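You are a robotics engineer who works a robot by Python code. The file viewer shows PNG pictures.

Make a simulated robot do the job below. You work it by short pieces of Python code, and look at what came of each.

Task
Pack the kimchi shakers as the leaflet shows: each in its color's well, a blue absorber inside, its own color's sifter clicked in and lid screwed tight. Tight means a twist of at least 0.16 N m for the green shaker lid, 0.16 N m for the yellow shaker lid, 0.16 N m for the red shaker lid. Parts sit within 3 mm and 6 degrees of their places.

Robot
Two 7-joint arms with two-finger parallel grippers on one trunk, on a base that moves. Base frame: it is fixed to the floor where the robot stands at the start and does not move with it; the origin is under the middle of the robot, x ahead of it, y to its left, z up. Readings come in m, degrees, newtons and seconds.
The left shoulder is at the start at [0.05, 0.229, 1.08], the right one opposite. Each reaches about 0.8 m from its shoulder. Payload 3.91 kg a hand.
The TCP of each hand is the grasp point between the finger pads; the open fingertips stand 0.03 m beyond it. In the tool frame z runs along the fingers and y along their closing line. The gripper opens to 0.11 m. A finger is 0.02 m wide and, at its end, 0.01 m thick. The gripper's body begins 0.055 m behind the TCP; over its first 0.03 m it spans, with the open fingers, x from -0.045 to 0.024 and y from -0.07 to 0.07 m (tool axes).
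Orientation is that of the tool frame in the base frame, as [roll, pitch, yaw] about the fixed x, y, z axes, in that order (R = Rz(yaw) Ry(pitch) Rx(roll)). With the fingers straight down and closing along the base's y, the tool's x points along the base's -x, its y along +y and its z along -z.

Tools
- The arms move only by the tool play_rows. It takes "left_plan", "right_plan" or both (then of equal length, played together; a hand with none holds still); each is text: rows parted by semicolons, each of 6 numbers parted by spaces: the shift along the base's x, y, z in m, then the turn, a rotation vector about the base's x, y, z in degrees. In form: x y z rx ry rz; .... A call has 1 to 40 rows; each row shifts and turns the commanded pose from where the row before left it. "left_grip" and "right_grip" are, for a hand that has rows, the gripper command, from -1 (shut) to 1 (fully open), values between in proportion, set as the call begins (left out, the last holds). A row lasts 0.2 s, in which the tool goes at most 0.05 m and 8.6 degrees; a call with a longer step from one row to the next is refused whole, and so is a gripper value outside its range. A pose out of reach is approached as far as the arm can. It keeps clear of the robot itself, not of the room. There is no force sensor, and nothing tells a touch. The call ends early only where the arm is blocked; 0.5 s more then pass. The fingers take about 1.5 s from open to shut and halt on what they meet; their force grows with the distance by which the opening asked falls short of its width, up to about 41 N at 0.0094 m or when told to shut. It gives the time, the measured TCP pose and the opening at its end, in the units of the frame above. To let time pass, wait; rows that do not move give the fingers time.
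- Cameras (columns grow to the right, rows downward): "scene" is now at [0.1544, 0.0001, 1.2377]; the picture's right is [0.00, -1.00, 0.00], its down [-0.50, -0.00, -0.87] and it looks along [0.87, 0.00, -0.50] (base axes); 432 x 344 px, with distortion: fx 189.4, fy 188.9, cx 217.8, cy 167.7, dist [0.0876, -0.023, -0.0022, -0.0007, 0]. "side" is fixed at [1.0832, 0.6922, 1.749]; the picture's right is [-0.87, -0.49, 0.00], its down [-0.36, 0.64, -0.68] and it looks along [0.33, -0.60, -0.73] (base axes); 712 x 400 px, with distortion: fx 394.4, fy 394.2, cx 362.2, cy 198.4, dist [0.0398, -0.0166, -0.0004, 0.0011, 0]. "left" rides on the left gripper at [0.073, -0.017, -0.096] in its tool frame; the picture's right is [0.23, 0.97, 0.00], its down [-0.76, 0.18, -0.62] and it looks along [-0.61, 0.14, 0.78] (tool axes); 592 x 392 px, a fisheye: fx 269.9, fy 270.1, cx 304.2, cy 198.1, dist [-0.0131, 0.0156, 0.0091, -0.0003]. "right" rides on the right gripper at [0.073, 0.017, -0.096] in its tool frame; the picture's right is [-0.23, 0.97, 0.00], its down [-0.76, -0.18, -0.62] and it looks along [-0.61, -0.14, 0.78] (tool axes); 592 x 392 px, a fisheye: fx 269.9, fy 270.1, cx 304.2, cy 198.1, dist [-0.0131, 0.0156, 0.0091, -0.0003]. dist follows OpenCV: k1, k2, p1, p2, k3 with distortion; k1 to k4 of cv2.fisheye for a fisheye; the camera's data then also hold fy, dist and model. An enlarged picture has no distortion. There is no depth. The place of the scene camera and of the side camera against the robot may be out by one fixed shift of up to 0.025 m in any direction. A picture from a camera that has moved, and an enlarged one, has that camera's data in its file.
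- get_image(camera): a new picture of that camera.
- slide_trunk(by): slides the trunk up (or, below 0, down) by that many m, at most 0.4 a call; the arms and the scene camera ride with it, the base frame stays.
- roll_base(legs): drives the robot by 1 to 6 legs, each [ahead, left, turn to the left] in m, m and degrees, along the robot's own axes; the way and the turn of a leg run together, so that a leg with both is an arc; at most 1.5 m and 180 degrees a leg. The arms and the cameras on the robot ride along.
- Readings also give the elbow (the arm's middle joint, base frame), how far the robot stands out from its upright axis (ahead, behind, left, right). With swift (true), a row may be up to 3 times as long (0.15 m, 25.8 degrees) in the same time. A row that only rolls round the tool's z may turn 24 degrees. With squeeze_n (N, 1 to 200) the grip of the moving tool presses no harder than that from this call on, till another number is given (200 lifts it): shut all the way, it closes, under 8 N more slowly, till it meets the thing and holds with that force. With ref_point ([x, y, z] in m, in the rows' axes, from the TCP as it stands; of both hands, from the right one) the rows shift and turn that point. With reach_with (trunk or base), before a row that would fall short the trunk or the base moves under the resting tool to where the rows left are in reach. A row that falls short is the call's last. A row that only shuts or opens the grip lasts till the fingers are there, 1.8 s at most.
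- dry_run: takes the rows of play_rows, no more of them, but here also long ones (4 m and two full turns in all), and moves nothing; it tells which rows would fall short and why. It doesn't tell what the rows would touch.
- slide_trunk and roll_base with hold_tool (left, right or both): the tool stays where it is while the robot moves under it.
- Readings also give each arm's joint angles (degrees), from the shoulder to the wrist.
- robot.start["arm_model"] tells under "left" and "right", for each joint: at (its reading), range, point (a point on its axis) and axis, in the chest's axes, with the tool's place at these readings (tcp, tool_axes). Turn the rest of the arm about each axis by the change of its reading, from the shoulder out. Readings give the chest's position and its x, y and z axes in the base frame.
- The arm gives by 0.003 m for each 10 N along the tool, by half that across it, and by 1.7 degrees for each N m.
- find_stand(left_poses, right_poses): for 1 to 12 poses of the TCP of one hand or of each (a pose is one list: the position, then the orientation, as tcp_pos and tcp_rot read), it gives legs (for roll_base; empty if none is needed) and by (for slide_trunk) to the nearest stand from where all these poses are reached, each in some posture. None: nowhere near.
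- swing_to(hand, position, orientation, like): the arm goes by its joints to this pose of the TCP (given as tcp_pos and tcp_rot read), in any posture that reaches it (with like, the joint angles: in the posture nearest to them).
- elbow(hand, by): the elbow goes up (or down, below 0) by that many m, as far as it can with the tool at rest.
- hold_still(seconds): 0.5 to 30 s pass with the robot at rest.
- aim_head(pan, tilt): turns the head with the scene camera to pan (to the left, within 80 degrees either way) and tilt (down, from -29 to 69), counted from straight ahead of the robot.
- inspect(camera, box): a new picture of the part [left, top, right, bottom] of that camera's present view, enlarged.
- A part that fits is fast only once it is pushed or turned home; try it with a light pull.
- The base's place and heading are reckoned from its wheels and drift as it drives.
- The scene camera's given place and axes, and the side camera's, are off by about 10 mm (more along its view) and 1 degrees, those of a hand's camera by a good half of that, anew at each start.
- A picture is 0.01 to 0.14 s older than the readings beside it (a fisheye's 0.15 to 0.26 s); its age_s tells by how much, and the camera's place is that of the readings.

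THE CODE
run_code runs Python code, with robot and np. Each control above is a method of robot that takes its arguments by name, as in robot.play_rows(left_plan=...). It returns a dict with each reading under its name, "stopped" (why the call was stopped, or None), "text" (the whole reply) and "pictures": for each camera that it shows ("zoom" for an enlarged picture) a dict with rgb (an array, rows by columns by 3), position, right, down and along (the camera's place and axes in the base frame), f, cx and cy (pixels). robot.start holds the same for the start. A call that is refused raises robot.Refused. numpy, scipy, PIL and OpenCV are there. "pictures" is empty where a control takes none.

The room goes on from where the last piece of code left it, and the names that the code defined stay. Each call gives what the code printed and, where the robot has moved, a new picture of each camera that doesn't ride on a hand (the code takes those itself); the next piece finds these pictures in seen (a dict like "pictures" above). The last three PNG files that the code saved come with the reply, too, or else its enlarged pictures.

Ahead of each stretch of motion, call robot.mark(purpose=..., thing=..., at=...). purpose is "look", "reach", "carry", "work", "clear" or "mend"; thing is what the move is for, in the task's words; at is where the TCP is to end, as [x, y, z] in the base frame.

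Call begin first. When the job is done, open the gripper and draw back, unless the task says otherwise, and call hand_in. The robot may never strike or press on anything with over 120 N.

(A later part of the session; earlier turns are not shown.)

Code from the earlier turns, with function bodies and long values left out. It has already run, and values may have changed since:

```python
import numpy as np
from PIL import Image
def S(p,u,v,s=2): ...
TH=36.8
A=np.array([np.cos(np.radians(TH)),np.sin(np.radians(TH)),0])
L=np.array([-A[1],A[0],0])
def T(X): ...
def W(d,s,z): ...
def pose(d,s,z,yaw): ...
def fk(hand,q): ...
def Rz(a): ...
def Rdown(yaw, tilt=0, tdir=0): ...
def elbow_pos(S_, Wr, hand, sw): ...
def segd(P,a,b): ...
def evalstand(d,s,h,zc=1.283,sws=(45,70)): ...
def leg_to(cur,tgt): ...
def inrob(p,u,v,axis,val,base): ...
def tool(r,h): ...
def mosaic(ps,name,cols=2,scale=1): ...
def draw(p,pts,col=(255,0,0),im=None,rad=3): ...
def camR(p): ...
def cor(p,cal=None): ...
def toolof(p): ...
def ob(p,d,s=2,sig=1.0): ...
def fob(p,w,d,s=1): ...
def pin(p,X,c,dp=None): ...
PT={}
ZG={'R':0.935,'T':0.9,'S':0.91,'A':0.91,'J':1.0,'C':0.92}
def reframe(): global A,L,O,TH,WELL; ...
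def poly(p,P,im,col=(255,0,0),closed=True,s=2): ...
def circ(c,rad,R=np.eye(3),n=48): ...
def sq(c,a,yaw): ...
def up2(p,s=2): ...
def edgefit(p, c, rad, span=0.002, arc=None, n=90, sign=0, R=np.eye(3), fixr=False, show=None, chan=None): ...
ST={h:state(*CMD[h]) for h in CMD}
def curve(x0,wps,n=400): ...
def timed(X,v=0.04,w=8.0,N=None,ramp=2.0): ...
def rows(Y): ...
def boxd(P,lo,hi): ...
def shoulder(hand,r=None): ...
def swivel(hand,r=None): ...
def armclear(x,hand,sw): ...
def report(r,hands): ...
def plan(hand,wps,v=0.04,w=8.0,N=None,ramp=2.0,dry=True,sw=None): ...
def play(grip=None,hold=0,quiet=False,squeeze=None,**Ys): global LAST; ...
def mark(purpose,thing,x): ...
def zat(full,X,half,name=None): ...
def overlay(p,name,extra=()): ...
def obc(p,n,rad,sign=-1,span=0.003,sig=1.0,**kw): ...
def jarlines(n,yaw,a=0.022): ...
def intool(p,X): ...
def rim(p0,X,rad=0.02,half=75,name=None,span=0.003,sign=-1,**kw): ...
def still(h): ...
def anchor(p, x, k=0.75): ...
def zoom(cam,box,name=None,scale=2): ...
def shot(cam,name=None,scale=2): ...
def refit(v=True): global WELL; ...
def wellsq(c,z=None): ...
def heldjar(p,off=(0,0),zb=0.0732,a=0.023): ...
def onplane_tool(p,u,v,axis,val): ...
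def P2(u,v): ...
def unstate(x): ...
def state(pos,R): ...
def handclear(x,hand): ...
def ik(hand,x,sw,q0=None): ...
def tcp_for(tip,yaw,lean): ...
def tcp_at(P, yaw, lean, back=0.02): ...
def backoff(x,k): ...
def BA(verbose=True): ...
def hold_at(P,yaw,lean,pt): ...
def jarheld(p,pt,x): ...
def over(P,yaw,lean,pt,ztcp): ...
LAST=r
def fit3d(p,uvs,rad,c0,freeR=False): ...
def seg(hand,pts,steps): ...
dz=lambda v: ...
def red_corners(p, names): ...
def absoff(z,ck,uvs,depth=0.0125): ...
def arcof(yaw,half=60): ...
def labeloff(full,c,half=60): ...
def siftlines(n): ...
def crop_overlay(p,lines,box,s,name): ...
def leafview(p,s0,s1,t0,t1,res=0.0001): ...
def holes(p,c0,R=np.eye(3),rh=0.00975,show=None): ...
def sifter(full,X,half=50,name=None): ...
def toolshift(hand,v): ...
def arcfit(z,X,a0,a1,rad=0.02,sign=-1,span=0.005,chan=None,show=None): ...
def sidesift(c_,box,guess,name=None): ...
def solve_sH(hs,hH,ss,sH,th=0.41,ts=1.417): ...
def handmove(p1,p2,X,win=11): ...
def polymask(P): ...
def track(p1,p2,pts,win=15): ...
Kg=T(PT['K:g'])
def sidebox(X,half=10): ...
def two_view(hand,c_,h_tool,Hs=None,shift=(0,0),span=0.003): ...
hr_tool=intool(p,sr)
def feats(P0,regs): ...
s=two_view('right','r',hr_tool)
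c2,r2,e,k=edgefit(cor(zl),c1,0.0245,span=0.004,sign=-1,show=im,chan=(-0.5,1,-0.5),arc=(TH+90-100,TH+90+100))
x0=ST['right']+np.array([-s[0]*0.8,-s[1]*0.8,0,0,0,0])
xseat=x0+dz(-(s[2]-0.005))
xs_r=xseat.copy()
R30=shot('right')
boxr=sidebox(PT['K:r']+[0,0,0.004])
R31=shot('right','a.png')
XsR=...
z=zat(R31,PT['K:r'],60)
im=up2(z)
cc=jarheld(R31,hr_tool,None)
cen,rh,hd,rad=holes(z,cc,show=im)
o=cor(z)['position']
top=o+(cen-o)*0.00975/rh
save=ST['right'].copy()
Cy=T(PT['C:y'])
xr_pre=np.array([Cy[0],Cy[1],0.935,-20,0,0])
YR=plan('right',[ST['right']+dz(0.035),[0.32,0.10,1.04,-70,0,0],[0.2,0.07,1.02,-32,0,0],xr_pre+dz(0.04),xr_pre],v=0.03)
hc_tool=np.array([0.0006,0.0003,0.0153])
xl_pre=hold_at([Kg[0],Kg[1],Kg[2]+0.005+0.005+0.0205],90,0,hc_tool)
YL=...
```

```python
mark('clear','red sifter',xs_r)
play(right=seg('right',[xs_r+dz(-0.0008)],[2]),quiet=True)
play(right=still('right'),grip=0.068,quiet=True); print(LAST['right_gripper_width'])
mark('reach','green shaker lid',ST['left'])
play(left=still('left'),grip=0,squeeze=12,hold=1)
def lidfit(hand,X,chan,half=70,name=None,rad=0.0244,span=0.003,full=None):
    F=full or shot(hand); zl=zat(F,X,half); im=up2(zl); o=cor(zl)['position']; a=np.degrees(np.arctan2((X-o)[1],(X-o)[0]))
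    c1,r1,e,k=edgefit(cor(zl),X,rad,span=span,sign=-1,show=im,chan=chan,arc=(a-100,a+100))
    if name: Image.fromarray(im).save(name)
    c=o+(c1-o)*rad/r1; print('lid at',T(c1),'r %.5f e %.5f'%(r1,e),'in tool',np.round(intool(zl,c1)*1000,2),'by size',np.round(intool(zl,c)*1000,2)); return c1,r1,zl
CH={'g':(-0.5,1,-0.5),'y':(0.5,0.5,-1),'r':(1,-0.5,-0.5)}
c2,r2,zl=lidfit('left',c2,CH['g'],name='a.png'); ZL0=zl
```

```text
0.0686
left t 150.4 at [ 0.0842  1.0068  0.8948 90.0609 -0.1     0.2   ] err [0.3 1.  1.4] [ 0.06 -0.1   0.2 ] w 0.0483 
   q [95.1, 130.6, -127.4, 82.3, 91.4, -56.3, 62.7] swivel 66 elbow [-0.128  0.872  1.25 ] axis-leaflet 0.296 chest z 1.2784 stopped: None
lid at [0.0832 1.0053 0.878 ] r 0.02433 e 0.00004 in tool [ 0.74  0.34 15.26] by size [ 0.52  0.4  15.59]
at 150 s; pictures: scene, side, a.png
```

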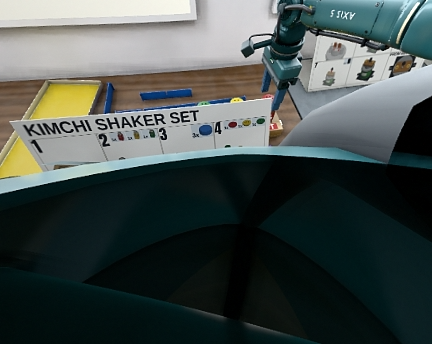

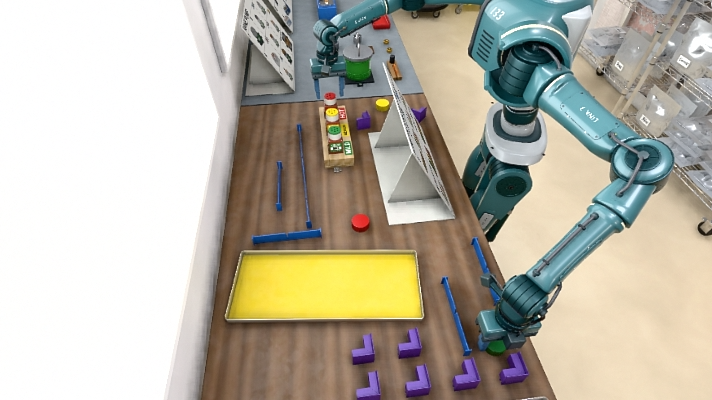

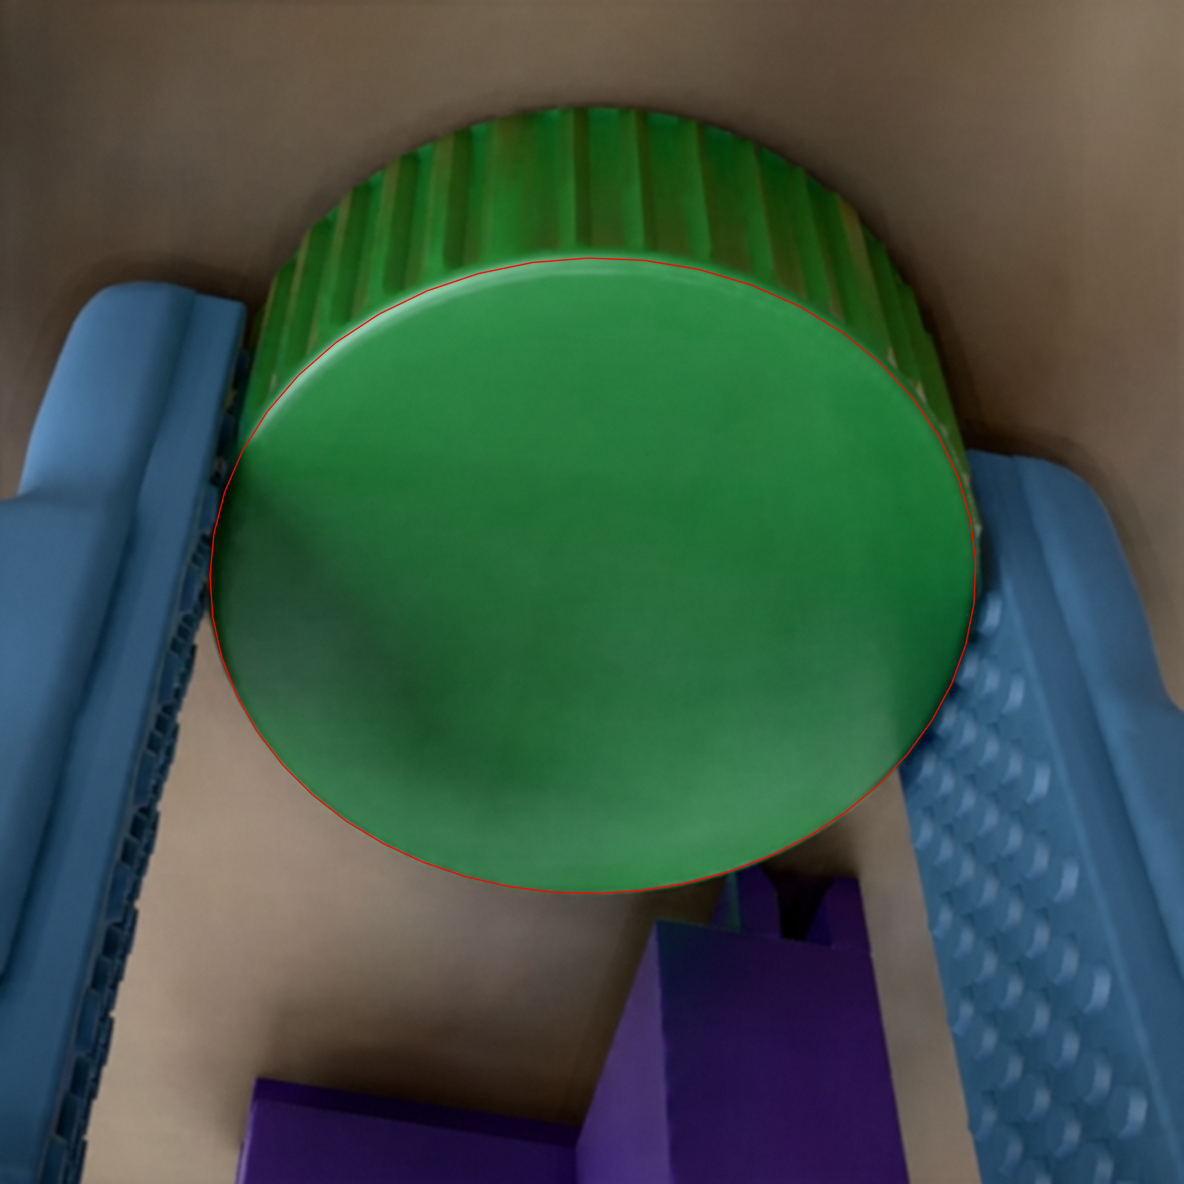

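```python
hc_tool=np.array([0.0006,0.00035,0.0154])
YR=plan('right',[ST['right']+dz(0.04),[0.325,0.085,1.04,-70,0,0],[0.2,0.062,1.02,-32,0,0],xr_pre+dz(0.04),xr_pre],v=0.03)
mark('carry','green shaker lid (right hand reaches for the yellow lid)',xl_pre)
play(left=YL,right=YR,hold=3)
L32=shot('left'); R32=shot('right')
cy1,ry1,_=lidfit('right',PT['C:y'],CH['y'],half=55,name='c.png',span=0.004,full=R32)
cc=jarheld(L32,hc_tool,None); z=zat(L32,cc-[0,0,0.015],85); Nb=PT['K:g']-[0,0,0.02]
overlay(z,'a.png',[circ(Nb,0.02),circ(cc,0.0244)])
zs=zoom('side',sidebox(PT['K:g']+[0,0,0.012],12)); overlay(zs,'b.png',[circ(PT['K:g'],0.02),circ(cc,0.0244),circ(cc-[0,0,0.0205],0.0246)])
```

```text
plan right 14 rows; hand-leaflet 0.042 arm axis-leaflet 0.151 every row is in reach
left t 155.7 at [ 0.3748  0.3306  1.012  90.0609 -0.1     0.2   ] err [-0.5 -2.1  1.4] [ 0.06 -0.1   0.2 ] w 0.0483 
   q [80.5, 29.6, -89.4, 81.7, 82.3, -84.6, 162.8] swivel 92 elbow [0.265 0.609 1.23 ] axis-leaflet 0.113 chest z 1.2775 stopped: None
right t 155.7 at [  0.1747   0.0726   0.936  -20.1391   0.3      0.    ] err [-1.2  0.3  1. ] [-0.14  0.3   0.  ] w 0.0686 
   q [86.4, 40.0, -113.5, 103.9, -99.8, 65.6, -113.5] swivel 76 elbow [-0.029 -0.113  1.253] axis-leaflet 0.151 chest z 1.2775 stopped: None
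lid at [0.1767 0.0713 0.878 ] r 0.02424 e 0.00003 in tool [-0.73 -0.69 57.23] by size [-1.2  -0.81 58.2 ]
at 156 s; pictures: scene, side, c.png, a.png, b.png
```

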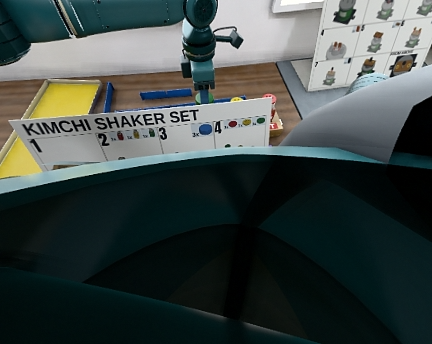

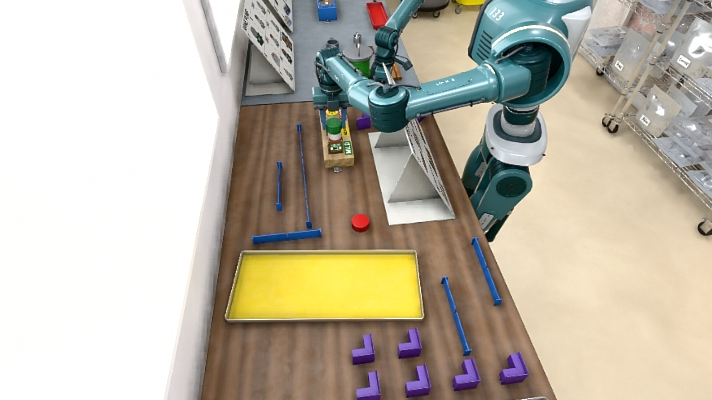

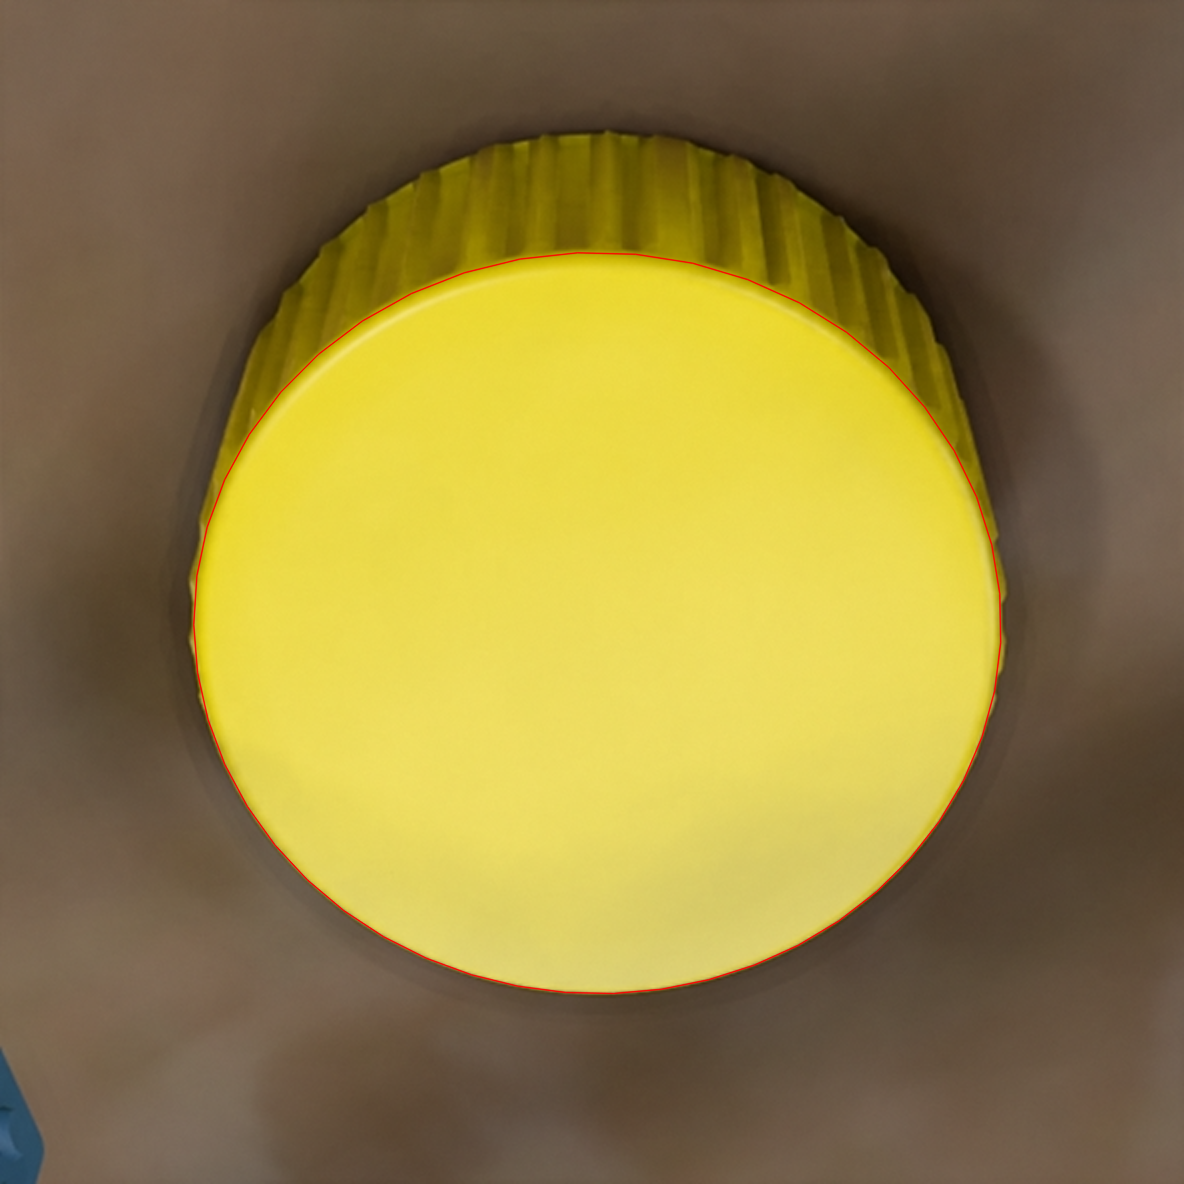

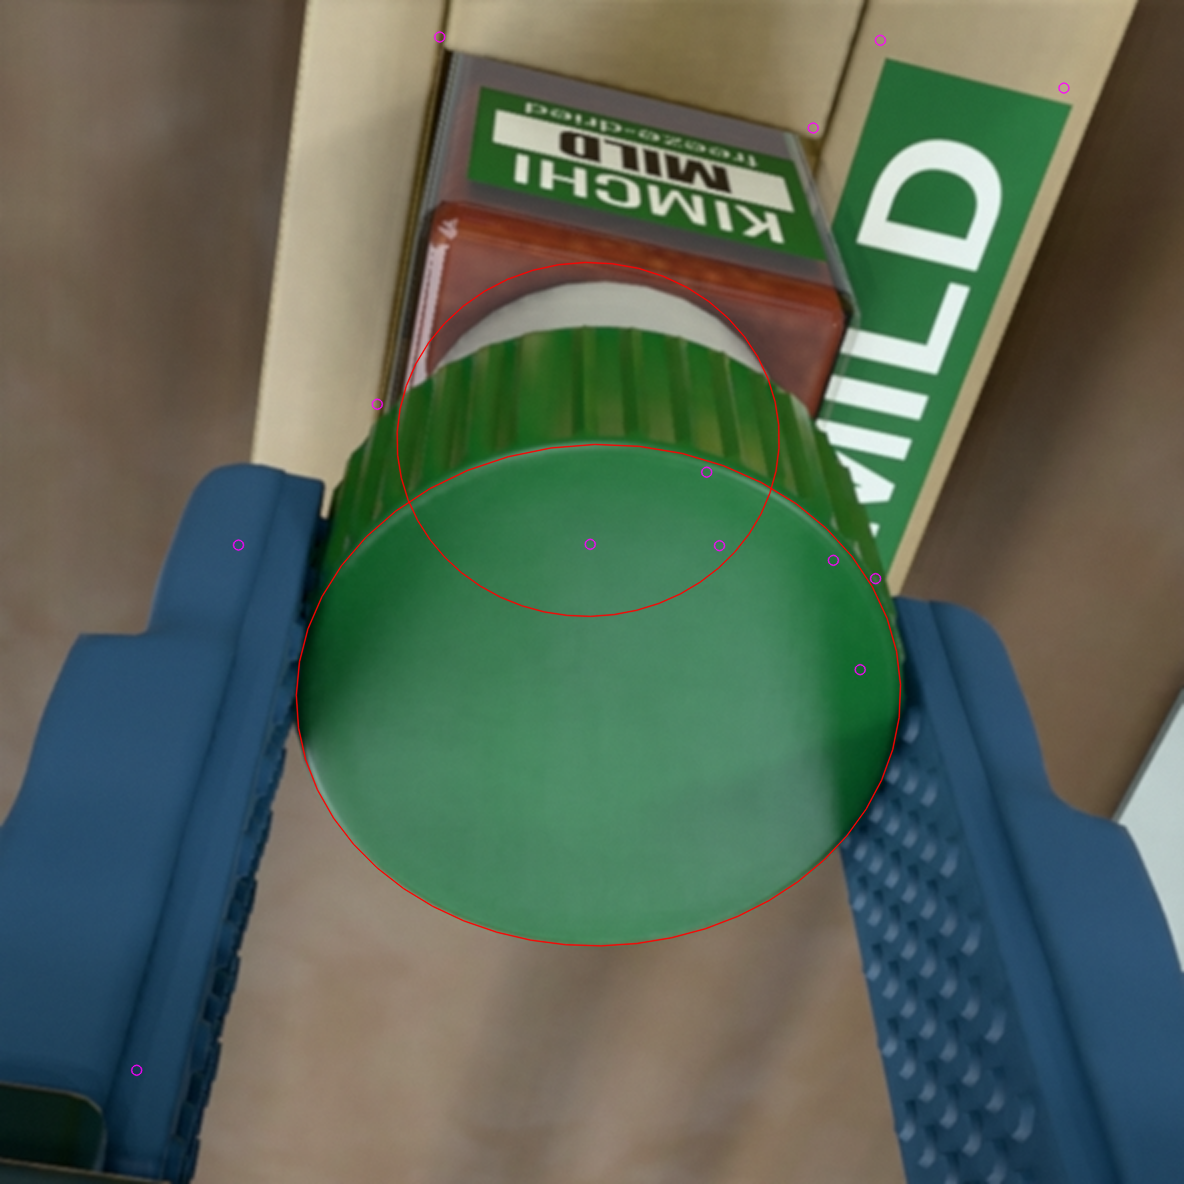

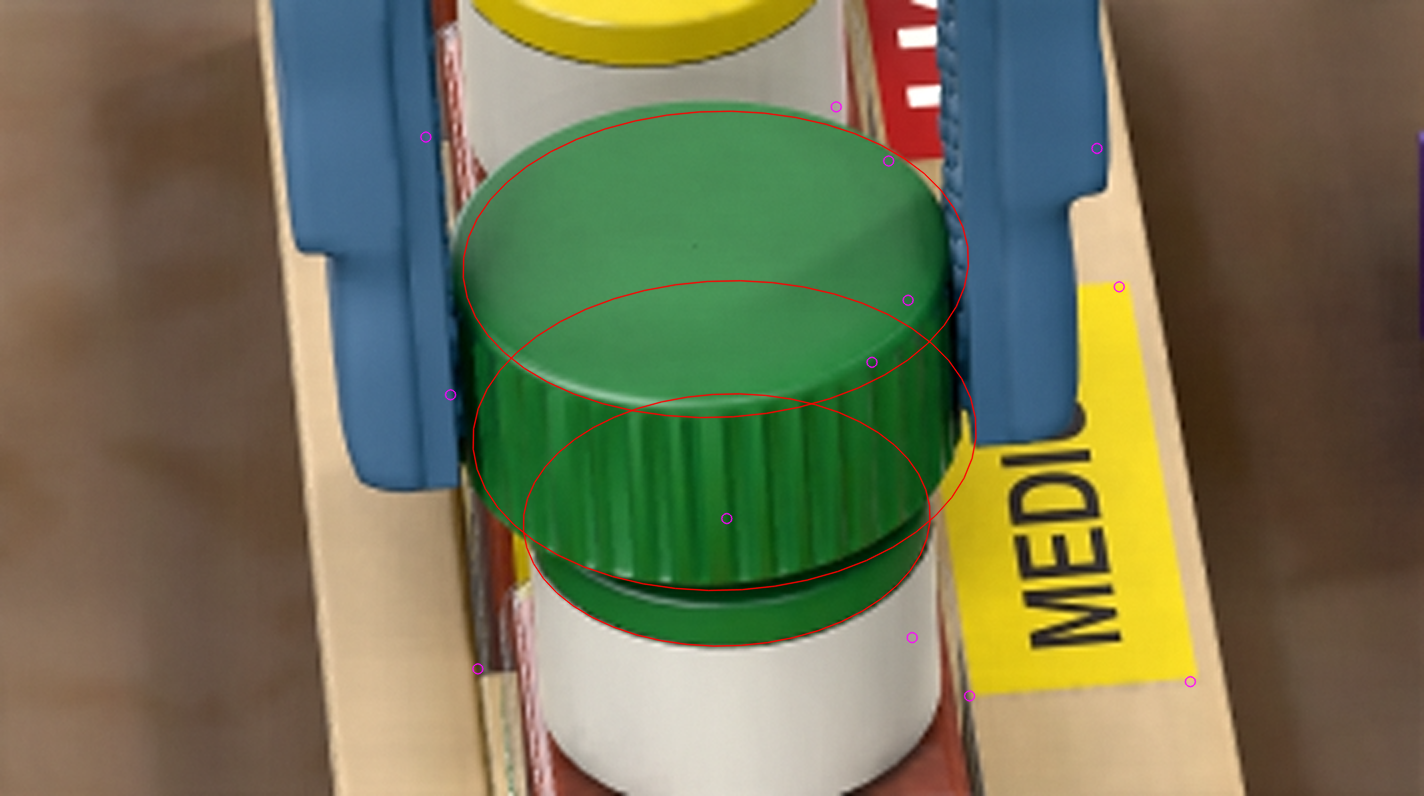

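```python
def lid_two(hand,c_,h_tool,shift=(0,0),span=0.003,arc=30,names=('a.png','b.png'),sideshift=None):
    K=PT['K:'+c_]; Nb=K-[0,0,0.02]
    F=shot(hand); cc=jarheld(F,h_tool,None); z=zat(F,cc-[0,0,0.02],70); im=up2(z); o=cor(z)['position']; a=np.degrees(np.arctan2((o-K)@L,(o-K)@A))
    cb,e,k=arcfit(z,Nb+shift[0]*A+shift[1]*L,a-arc,a+arc,span=span,sign=-1,show=im); poly(cor(z),circ(cc,0.0244),im); Image.fromarray(im).save(names[0])
    d1=T(cc)-T(cb+[0,0,0.02]); u=(o-K)*[1,1,0]; u/=np.linalg.norm(u); v=T(o)-T(cb+0.019*u); g1=v[:2]/v[2]
    zs=zoom('side',sidebox(K+[0,0,0.012],12)); ims=up2(zs); os_=cor(zs)['position']
    cs,e2,k=arcfit(zs,K,30,150,sign=1,span=0.002,show=ims); guess=cs+(cc-cb)-[0,0,0.02]
    q=cor(zs); cl,rl,e3,k=edgefit(q,guess,0.0244,span=0.003,sign=-1,chan=CH[c_],arc=(TH-150,TH-30),fixr=True,n=60,show=ims); Image.fromarray(ims).save(names[1])
    d2=T(cl)-T(cs); v=T(os_)-T(cl); g2=v[:2]/v[2]
    M=np.array([[1,0,-g1[0]],[0,1,-g1[1]],[1,0,-g2[0]],[0,1,-g2[1]]]); b=np.r_[d1[:2]-g1*d1[2],d2[:2]-g2*d2[2]]
    s=np.linalg.lstsq(M,b,rcond=None)[0]; print('hand',np.round(d1*1000,2),'e %.5f'%e,'side',np.round(d2*1000,2),'e %.5f %.5f'%(e2,e3),'rim',np.round((T(cs)-T(K))*1000,2),'-> d,s,H',np.round(s*1000,2),'res',np.round((M@s-b)*1000,2)); return s
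s=lid_two('left','g',hc_tool,shift=(-0.001,0.002))
```

```text
hand [ 1.31 -2.12 30.52] e 0.00001 side [ 1.26 -2.58 30.52] e 0.00007 0.00006 rim [-0.25  0.34  0.  ] -> d,s,H [ 1.31 -2.22 30.79] res [-0.03 -0.    0.03  0.  ]
at 156 s; pictures: a.png, b.png
```

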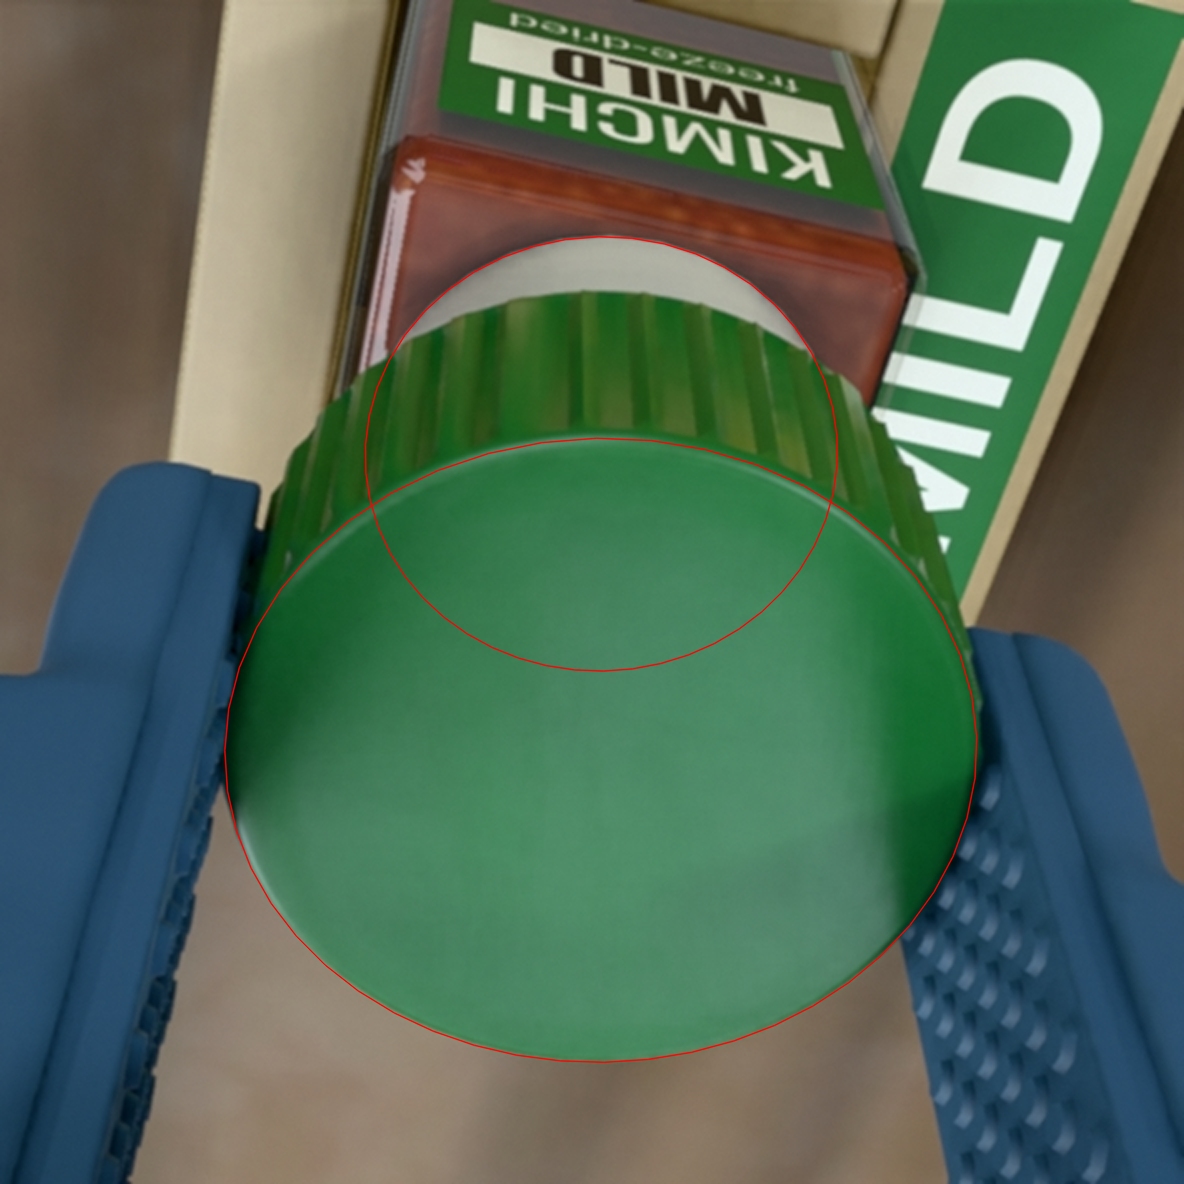

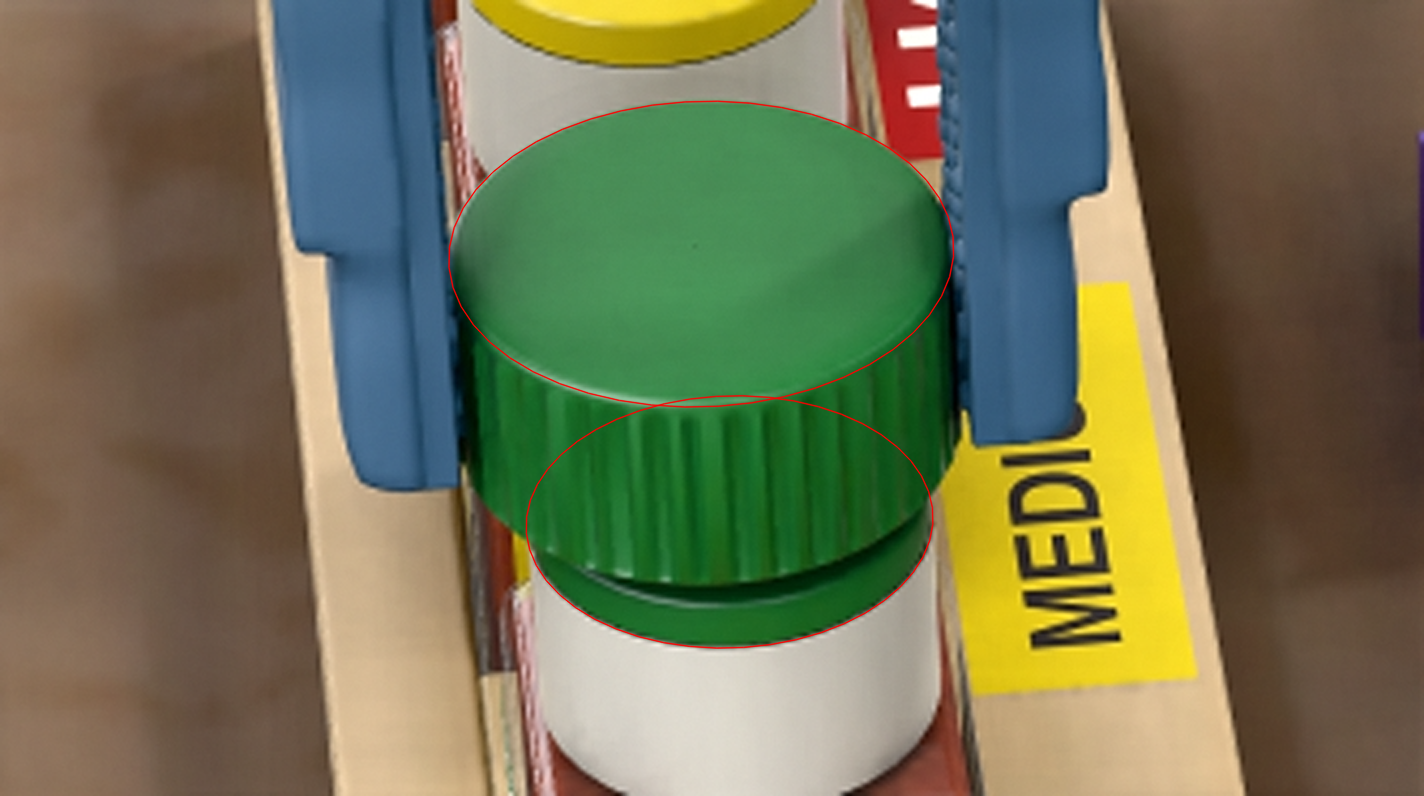

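```python
xl=ST['left']+np.array([-s[0]*0.9,-s[1]*0.9,-(s[2]-0.0275),0,0,0]); xr=toolshift('right',[-0.0008,-0.0004,0.042])
mark('carry','green shaker lid (right hand reaches for the yellow lid)',xl)
play(left=seg('left',[xl],[3]),right=seg('right',[xr+dz(0.026),xr+dz(0.004),xr],[1,2,1]),hold=3)
s=lid_two('left','g',hc_tool,span=0.002)
cy2,ry2,_=lidfit('right',cy1,CH['y'],half=70,name='c.png')
```

```text
left t 157.2 at [ 0.3745  0.3336  1.0093 90.0609 -0.1     0.2   ] err [ 0.4 -1.1  2. ] [ 0.06 -0.1   0.2 ] w 0.0483 
   q [80.1, 30.1, -89.5, 82.0, 82.0, -84.3, 162.6] swivel 92 elbow [0.266 0.611 1.229] axis-leaflet 0.112 chest z 1.2774 stopped: None
right t 157.2 at [  0.1754   0.071    0.8948 -20.1391   0.3      0.    ] err [-1.1 -0.7  1.8] [-0.14  0.3   0.  ] w 0.0686 
   q [81.4, 38.0, -114.9, 99.3, -103.2, 61.6, -113.9] swivel 74 elbow [-0.024 -0.105  1.233] axis-leaflet 0.149 chest z 1.2774 stopped: None
hand [ 1.49  1.43 27.23] e 0.00004 side [ 1.43  0.05 27.23] e 0.00007 0.00008 rim [-0.24  0.4   0.  ] -> d,s,H [ 1.53  1.14 28.05] res [-0.04 -0.    0.04  0.  ]
lid at [0.1774 0.072  0.878 ] r 0.02438 e 0.00002 in tool [-0.82  0.73 15.38] by size [-0.87  0.72 15.46]
at 157 s; pictures: scene, side, a.png, b.png, c.png
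```

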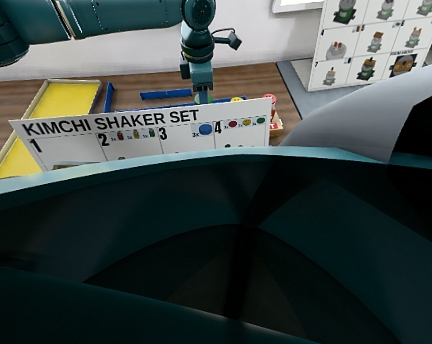

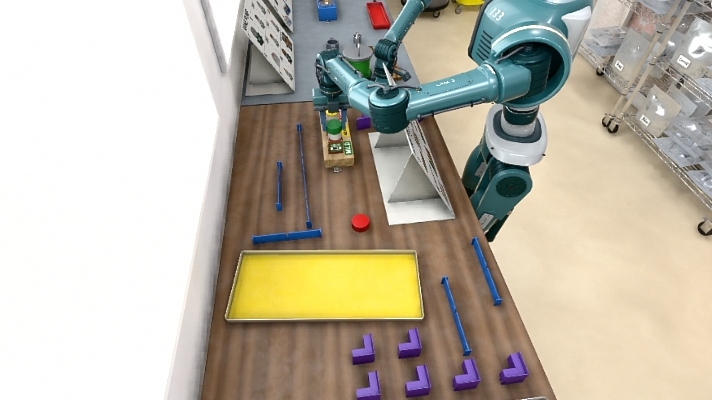

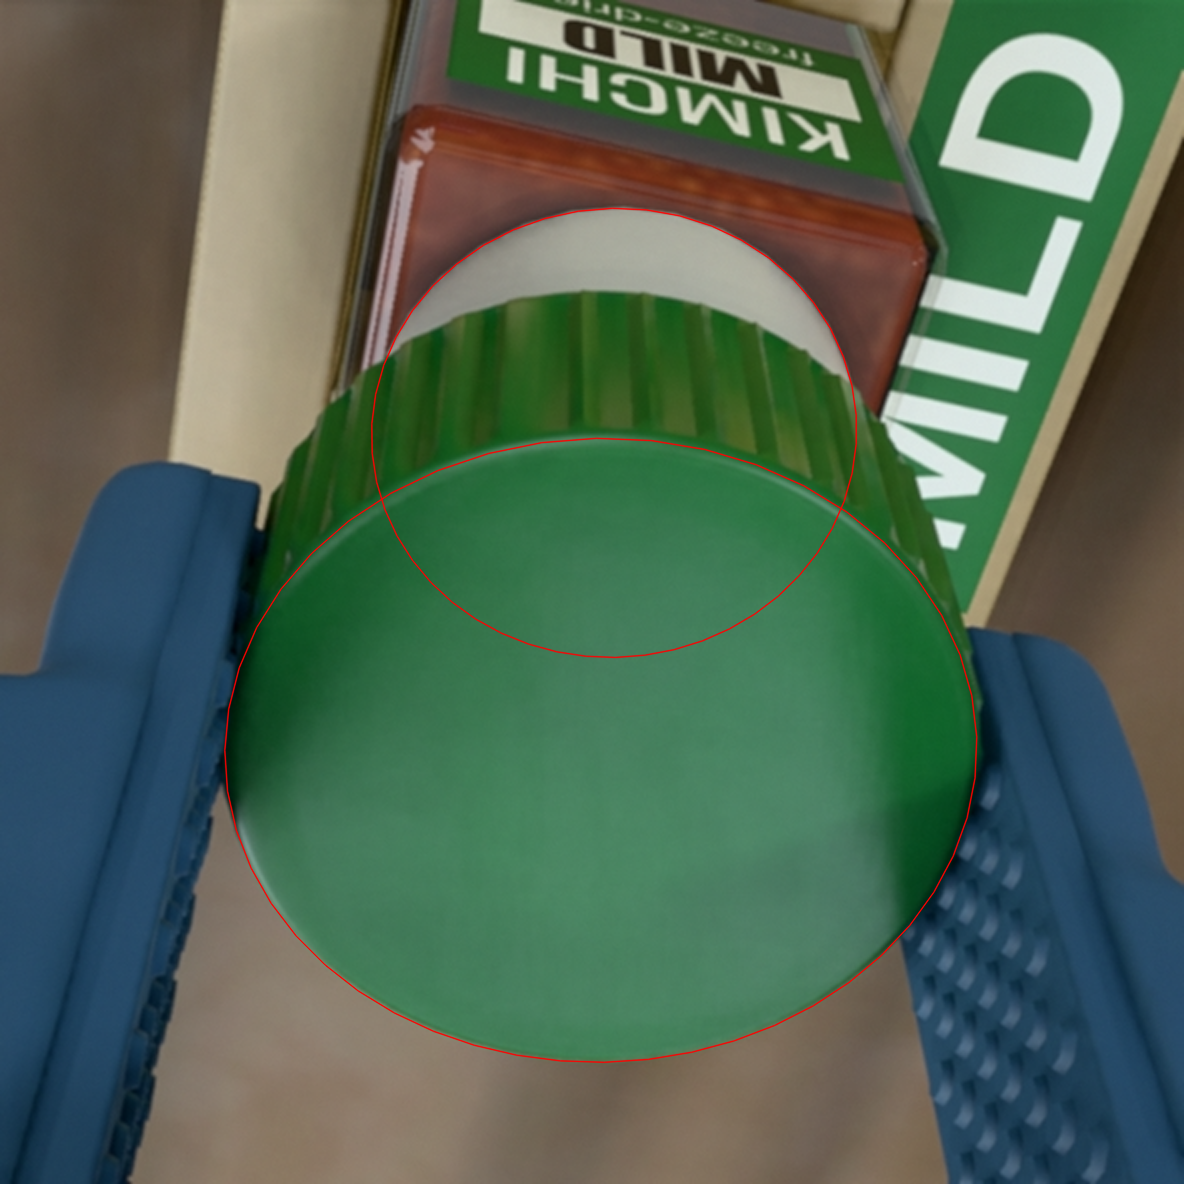

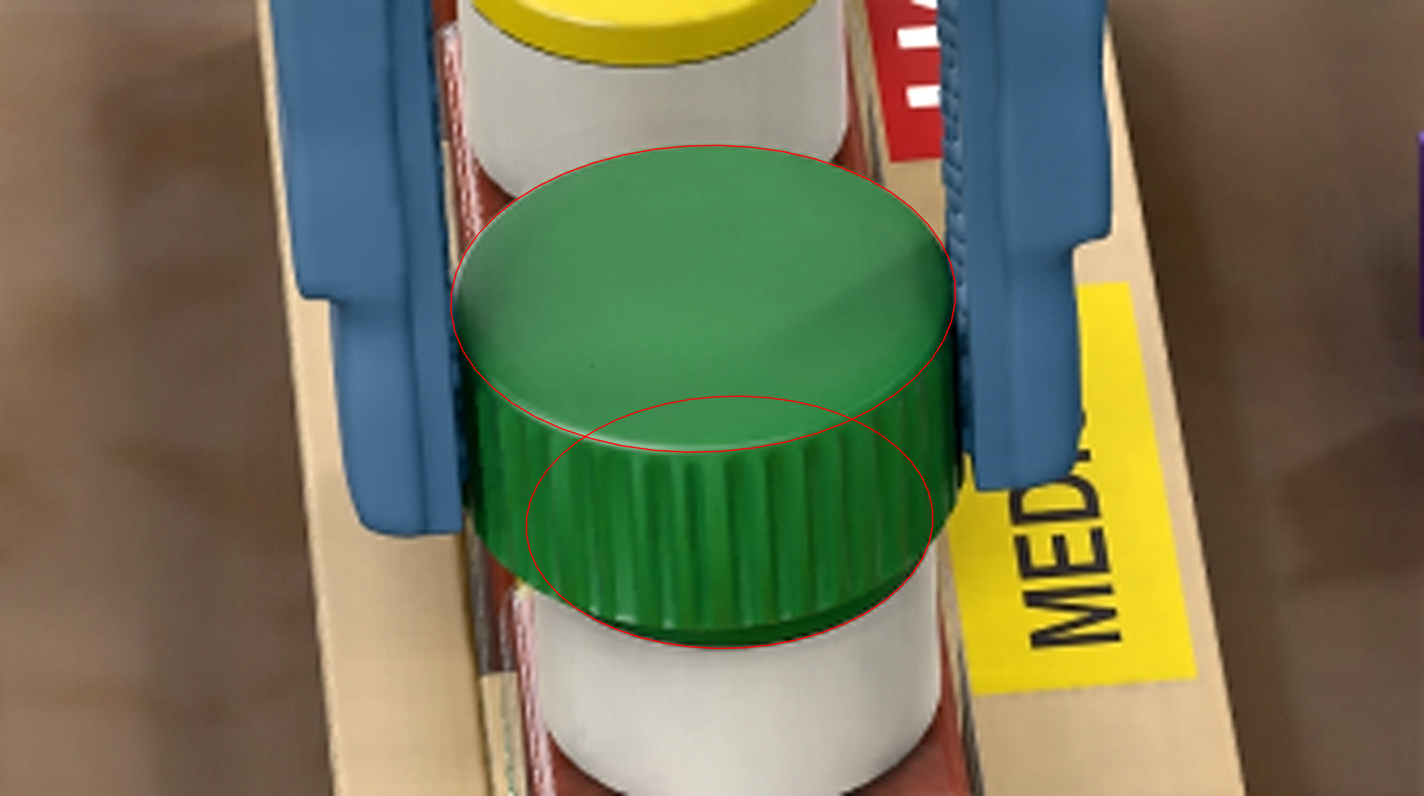

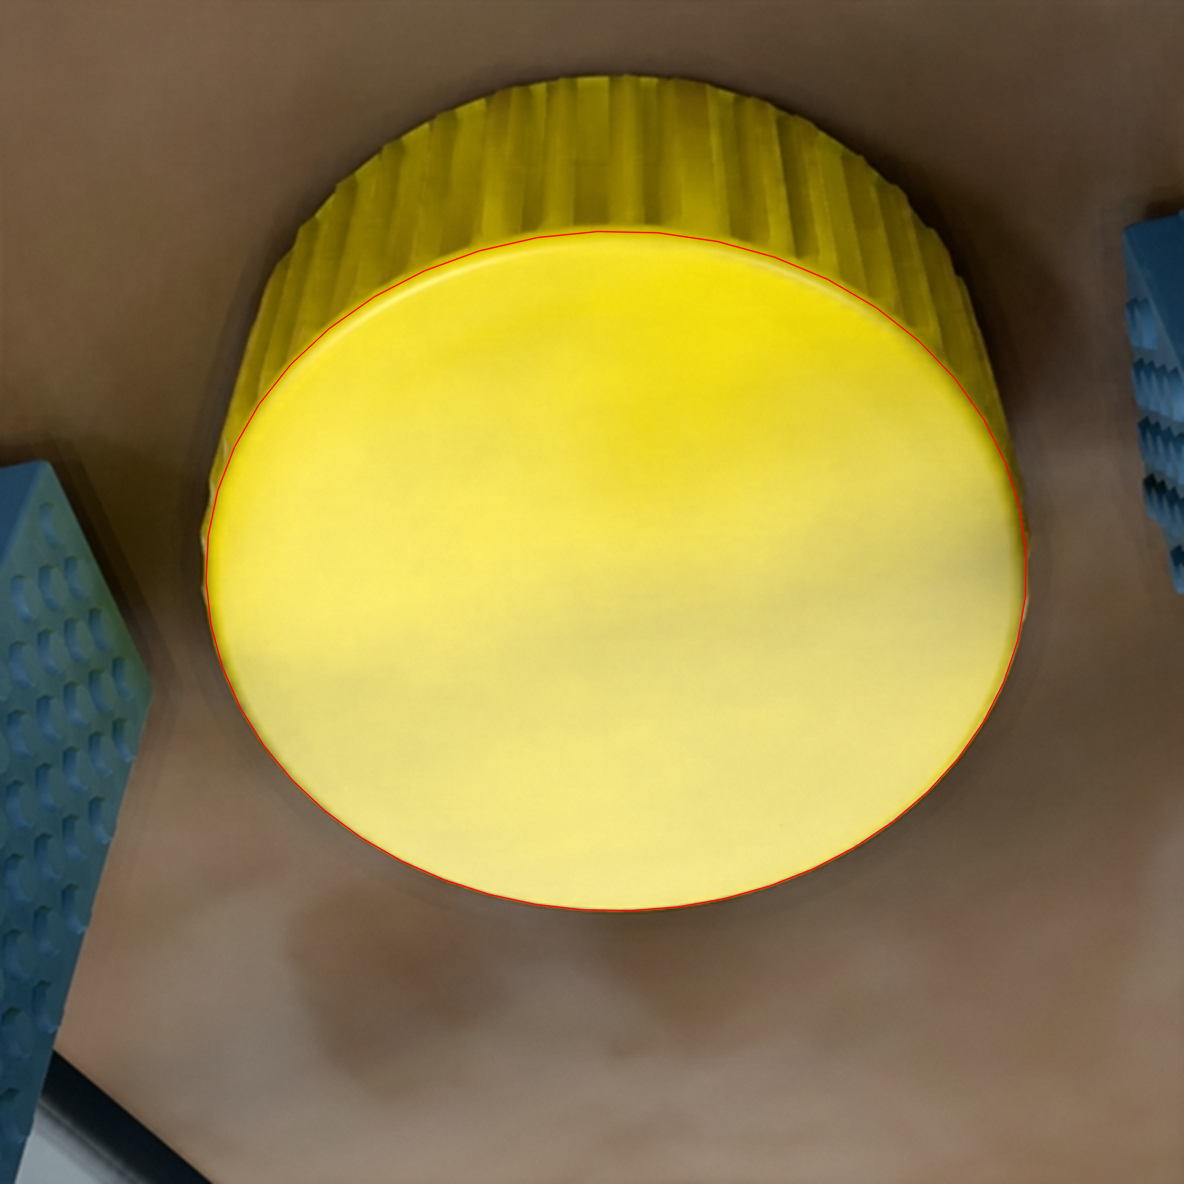

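```python
x0=ST['left']+np.array([-s[0]*0.9,-s[1]*0.8,0,0,0,0]); xl=x0+dz(-(s[2]-0.012))
mark('carry','green shaker lid',xl)
play(left=seg('left',[x0+dz(-0.001),x0+dz(-0.005),xl],[2,2,3]),right=still('right'),grip={'right':0},squeeze=12,hold=3)
def lid_side(c_,H,name='b.png',span=0.003):
    K=PT['K:'+c_]; Nb=K-[0,0,0.02]; zs=zoom('side',sidebox(K+[0,0,0.0],12)); ims=up2(zs); q=cor(zs)
    cs,e2,k=arcfit(zs,Nb,35,145,sign=-1,span=0.002,show=ims)
    cl,rl,e3,k=edgefit(q,cs+[0,0,0.02+H],0.0244,span=span,sign=-1,chan=CH[c_],arc=(TH-140,TH-40),fixr=True,n=60,show=ims); Image.fromarray(ims).save(name)
    v=T(q['position'])-T(cl); d=T(cl)-T(cs); Hc=H-d[1]*v[2]/v[1]
    print('side: neck',np.round((T(cs)-T(Nb))*1000,2),'lid-neck',np.round(d*1000,2),'e %.5f %.5f'%(e2,e3),'H if centred %.2f'%(Hc*1000)); return Hc
lid_side('g',0.012)
L33=shot('left'); cc=jarheld(L33,hc_tool,None); c3,r3,ZL1=lidfit('left',cc,CH['g'],name='a.png',full=L33)
cy2,ry2,ZR0=lidfit('right',cy2,CH['y'],half=70,name='c.png')
```

```text
left t 160.8 at [ 0.3736  0.3317  0.9947 90.0609 -0.3     0.4   ] err [ 0.9 -2.1  3.4] [ 0.06 -0.3   0.4 ] w 0.0483 
   q [78.6, 29.7, -89.7, 81.7, 80.7, -82.8, 162.9] swivel 92 elbow [0.268 0.611 1.225] axis-leaflet 0.109 chest z 1.2775 stopped: None
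right t 160.8 at [  0.1751   0.0711   0.8948 -20.1391   0.3      0.    ] err [-1.4 -0.6  1.8] [-0.14  0.3   0.  ] w 0.0484 
   q [81.4, 38.0, -114.9, 99.2, -103.2, 61.6, -113.9] swivel 74 elbow [-0.024 -0.105  1.233] axis-leaflet 0.149 chest z 1.2775 stopped: None
side: neck [-0.43 -0.06  0.  ] lid-neck [-0.53 -2.45 32.  ] e 0.00008 0.00016 H if centred 13.86
lid at [0.3719 0.3343 0.9764] r 0.02424 e 0.00010 in tool [-0.72  0.54 15.4 ] by size [-1.22  0.67 16.14]
lid at [0.177  0.0709 0.878 ] r 0.02438 e 0.00002 in tool [-0.9  -0.37 15.39] by size [-0.96 -0.39 15.48]
at 161 s; pictures: scene, side, b.png, a.png, c.png
```

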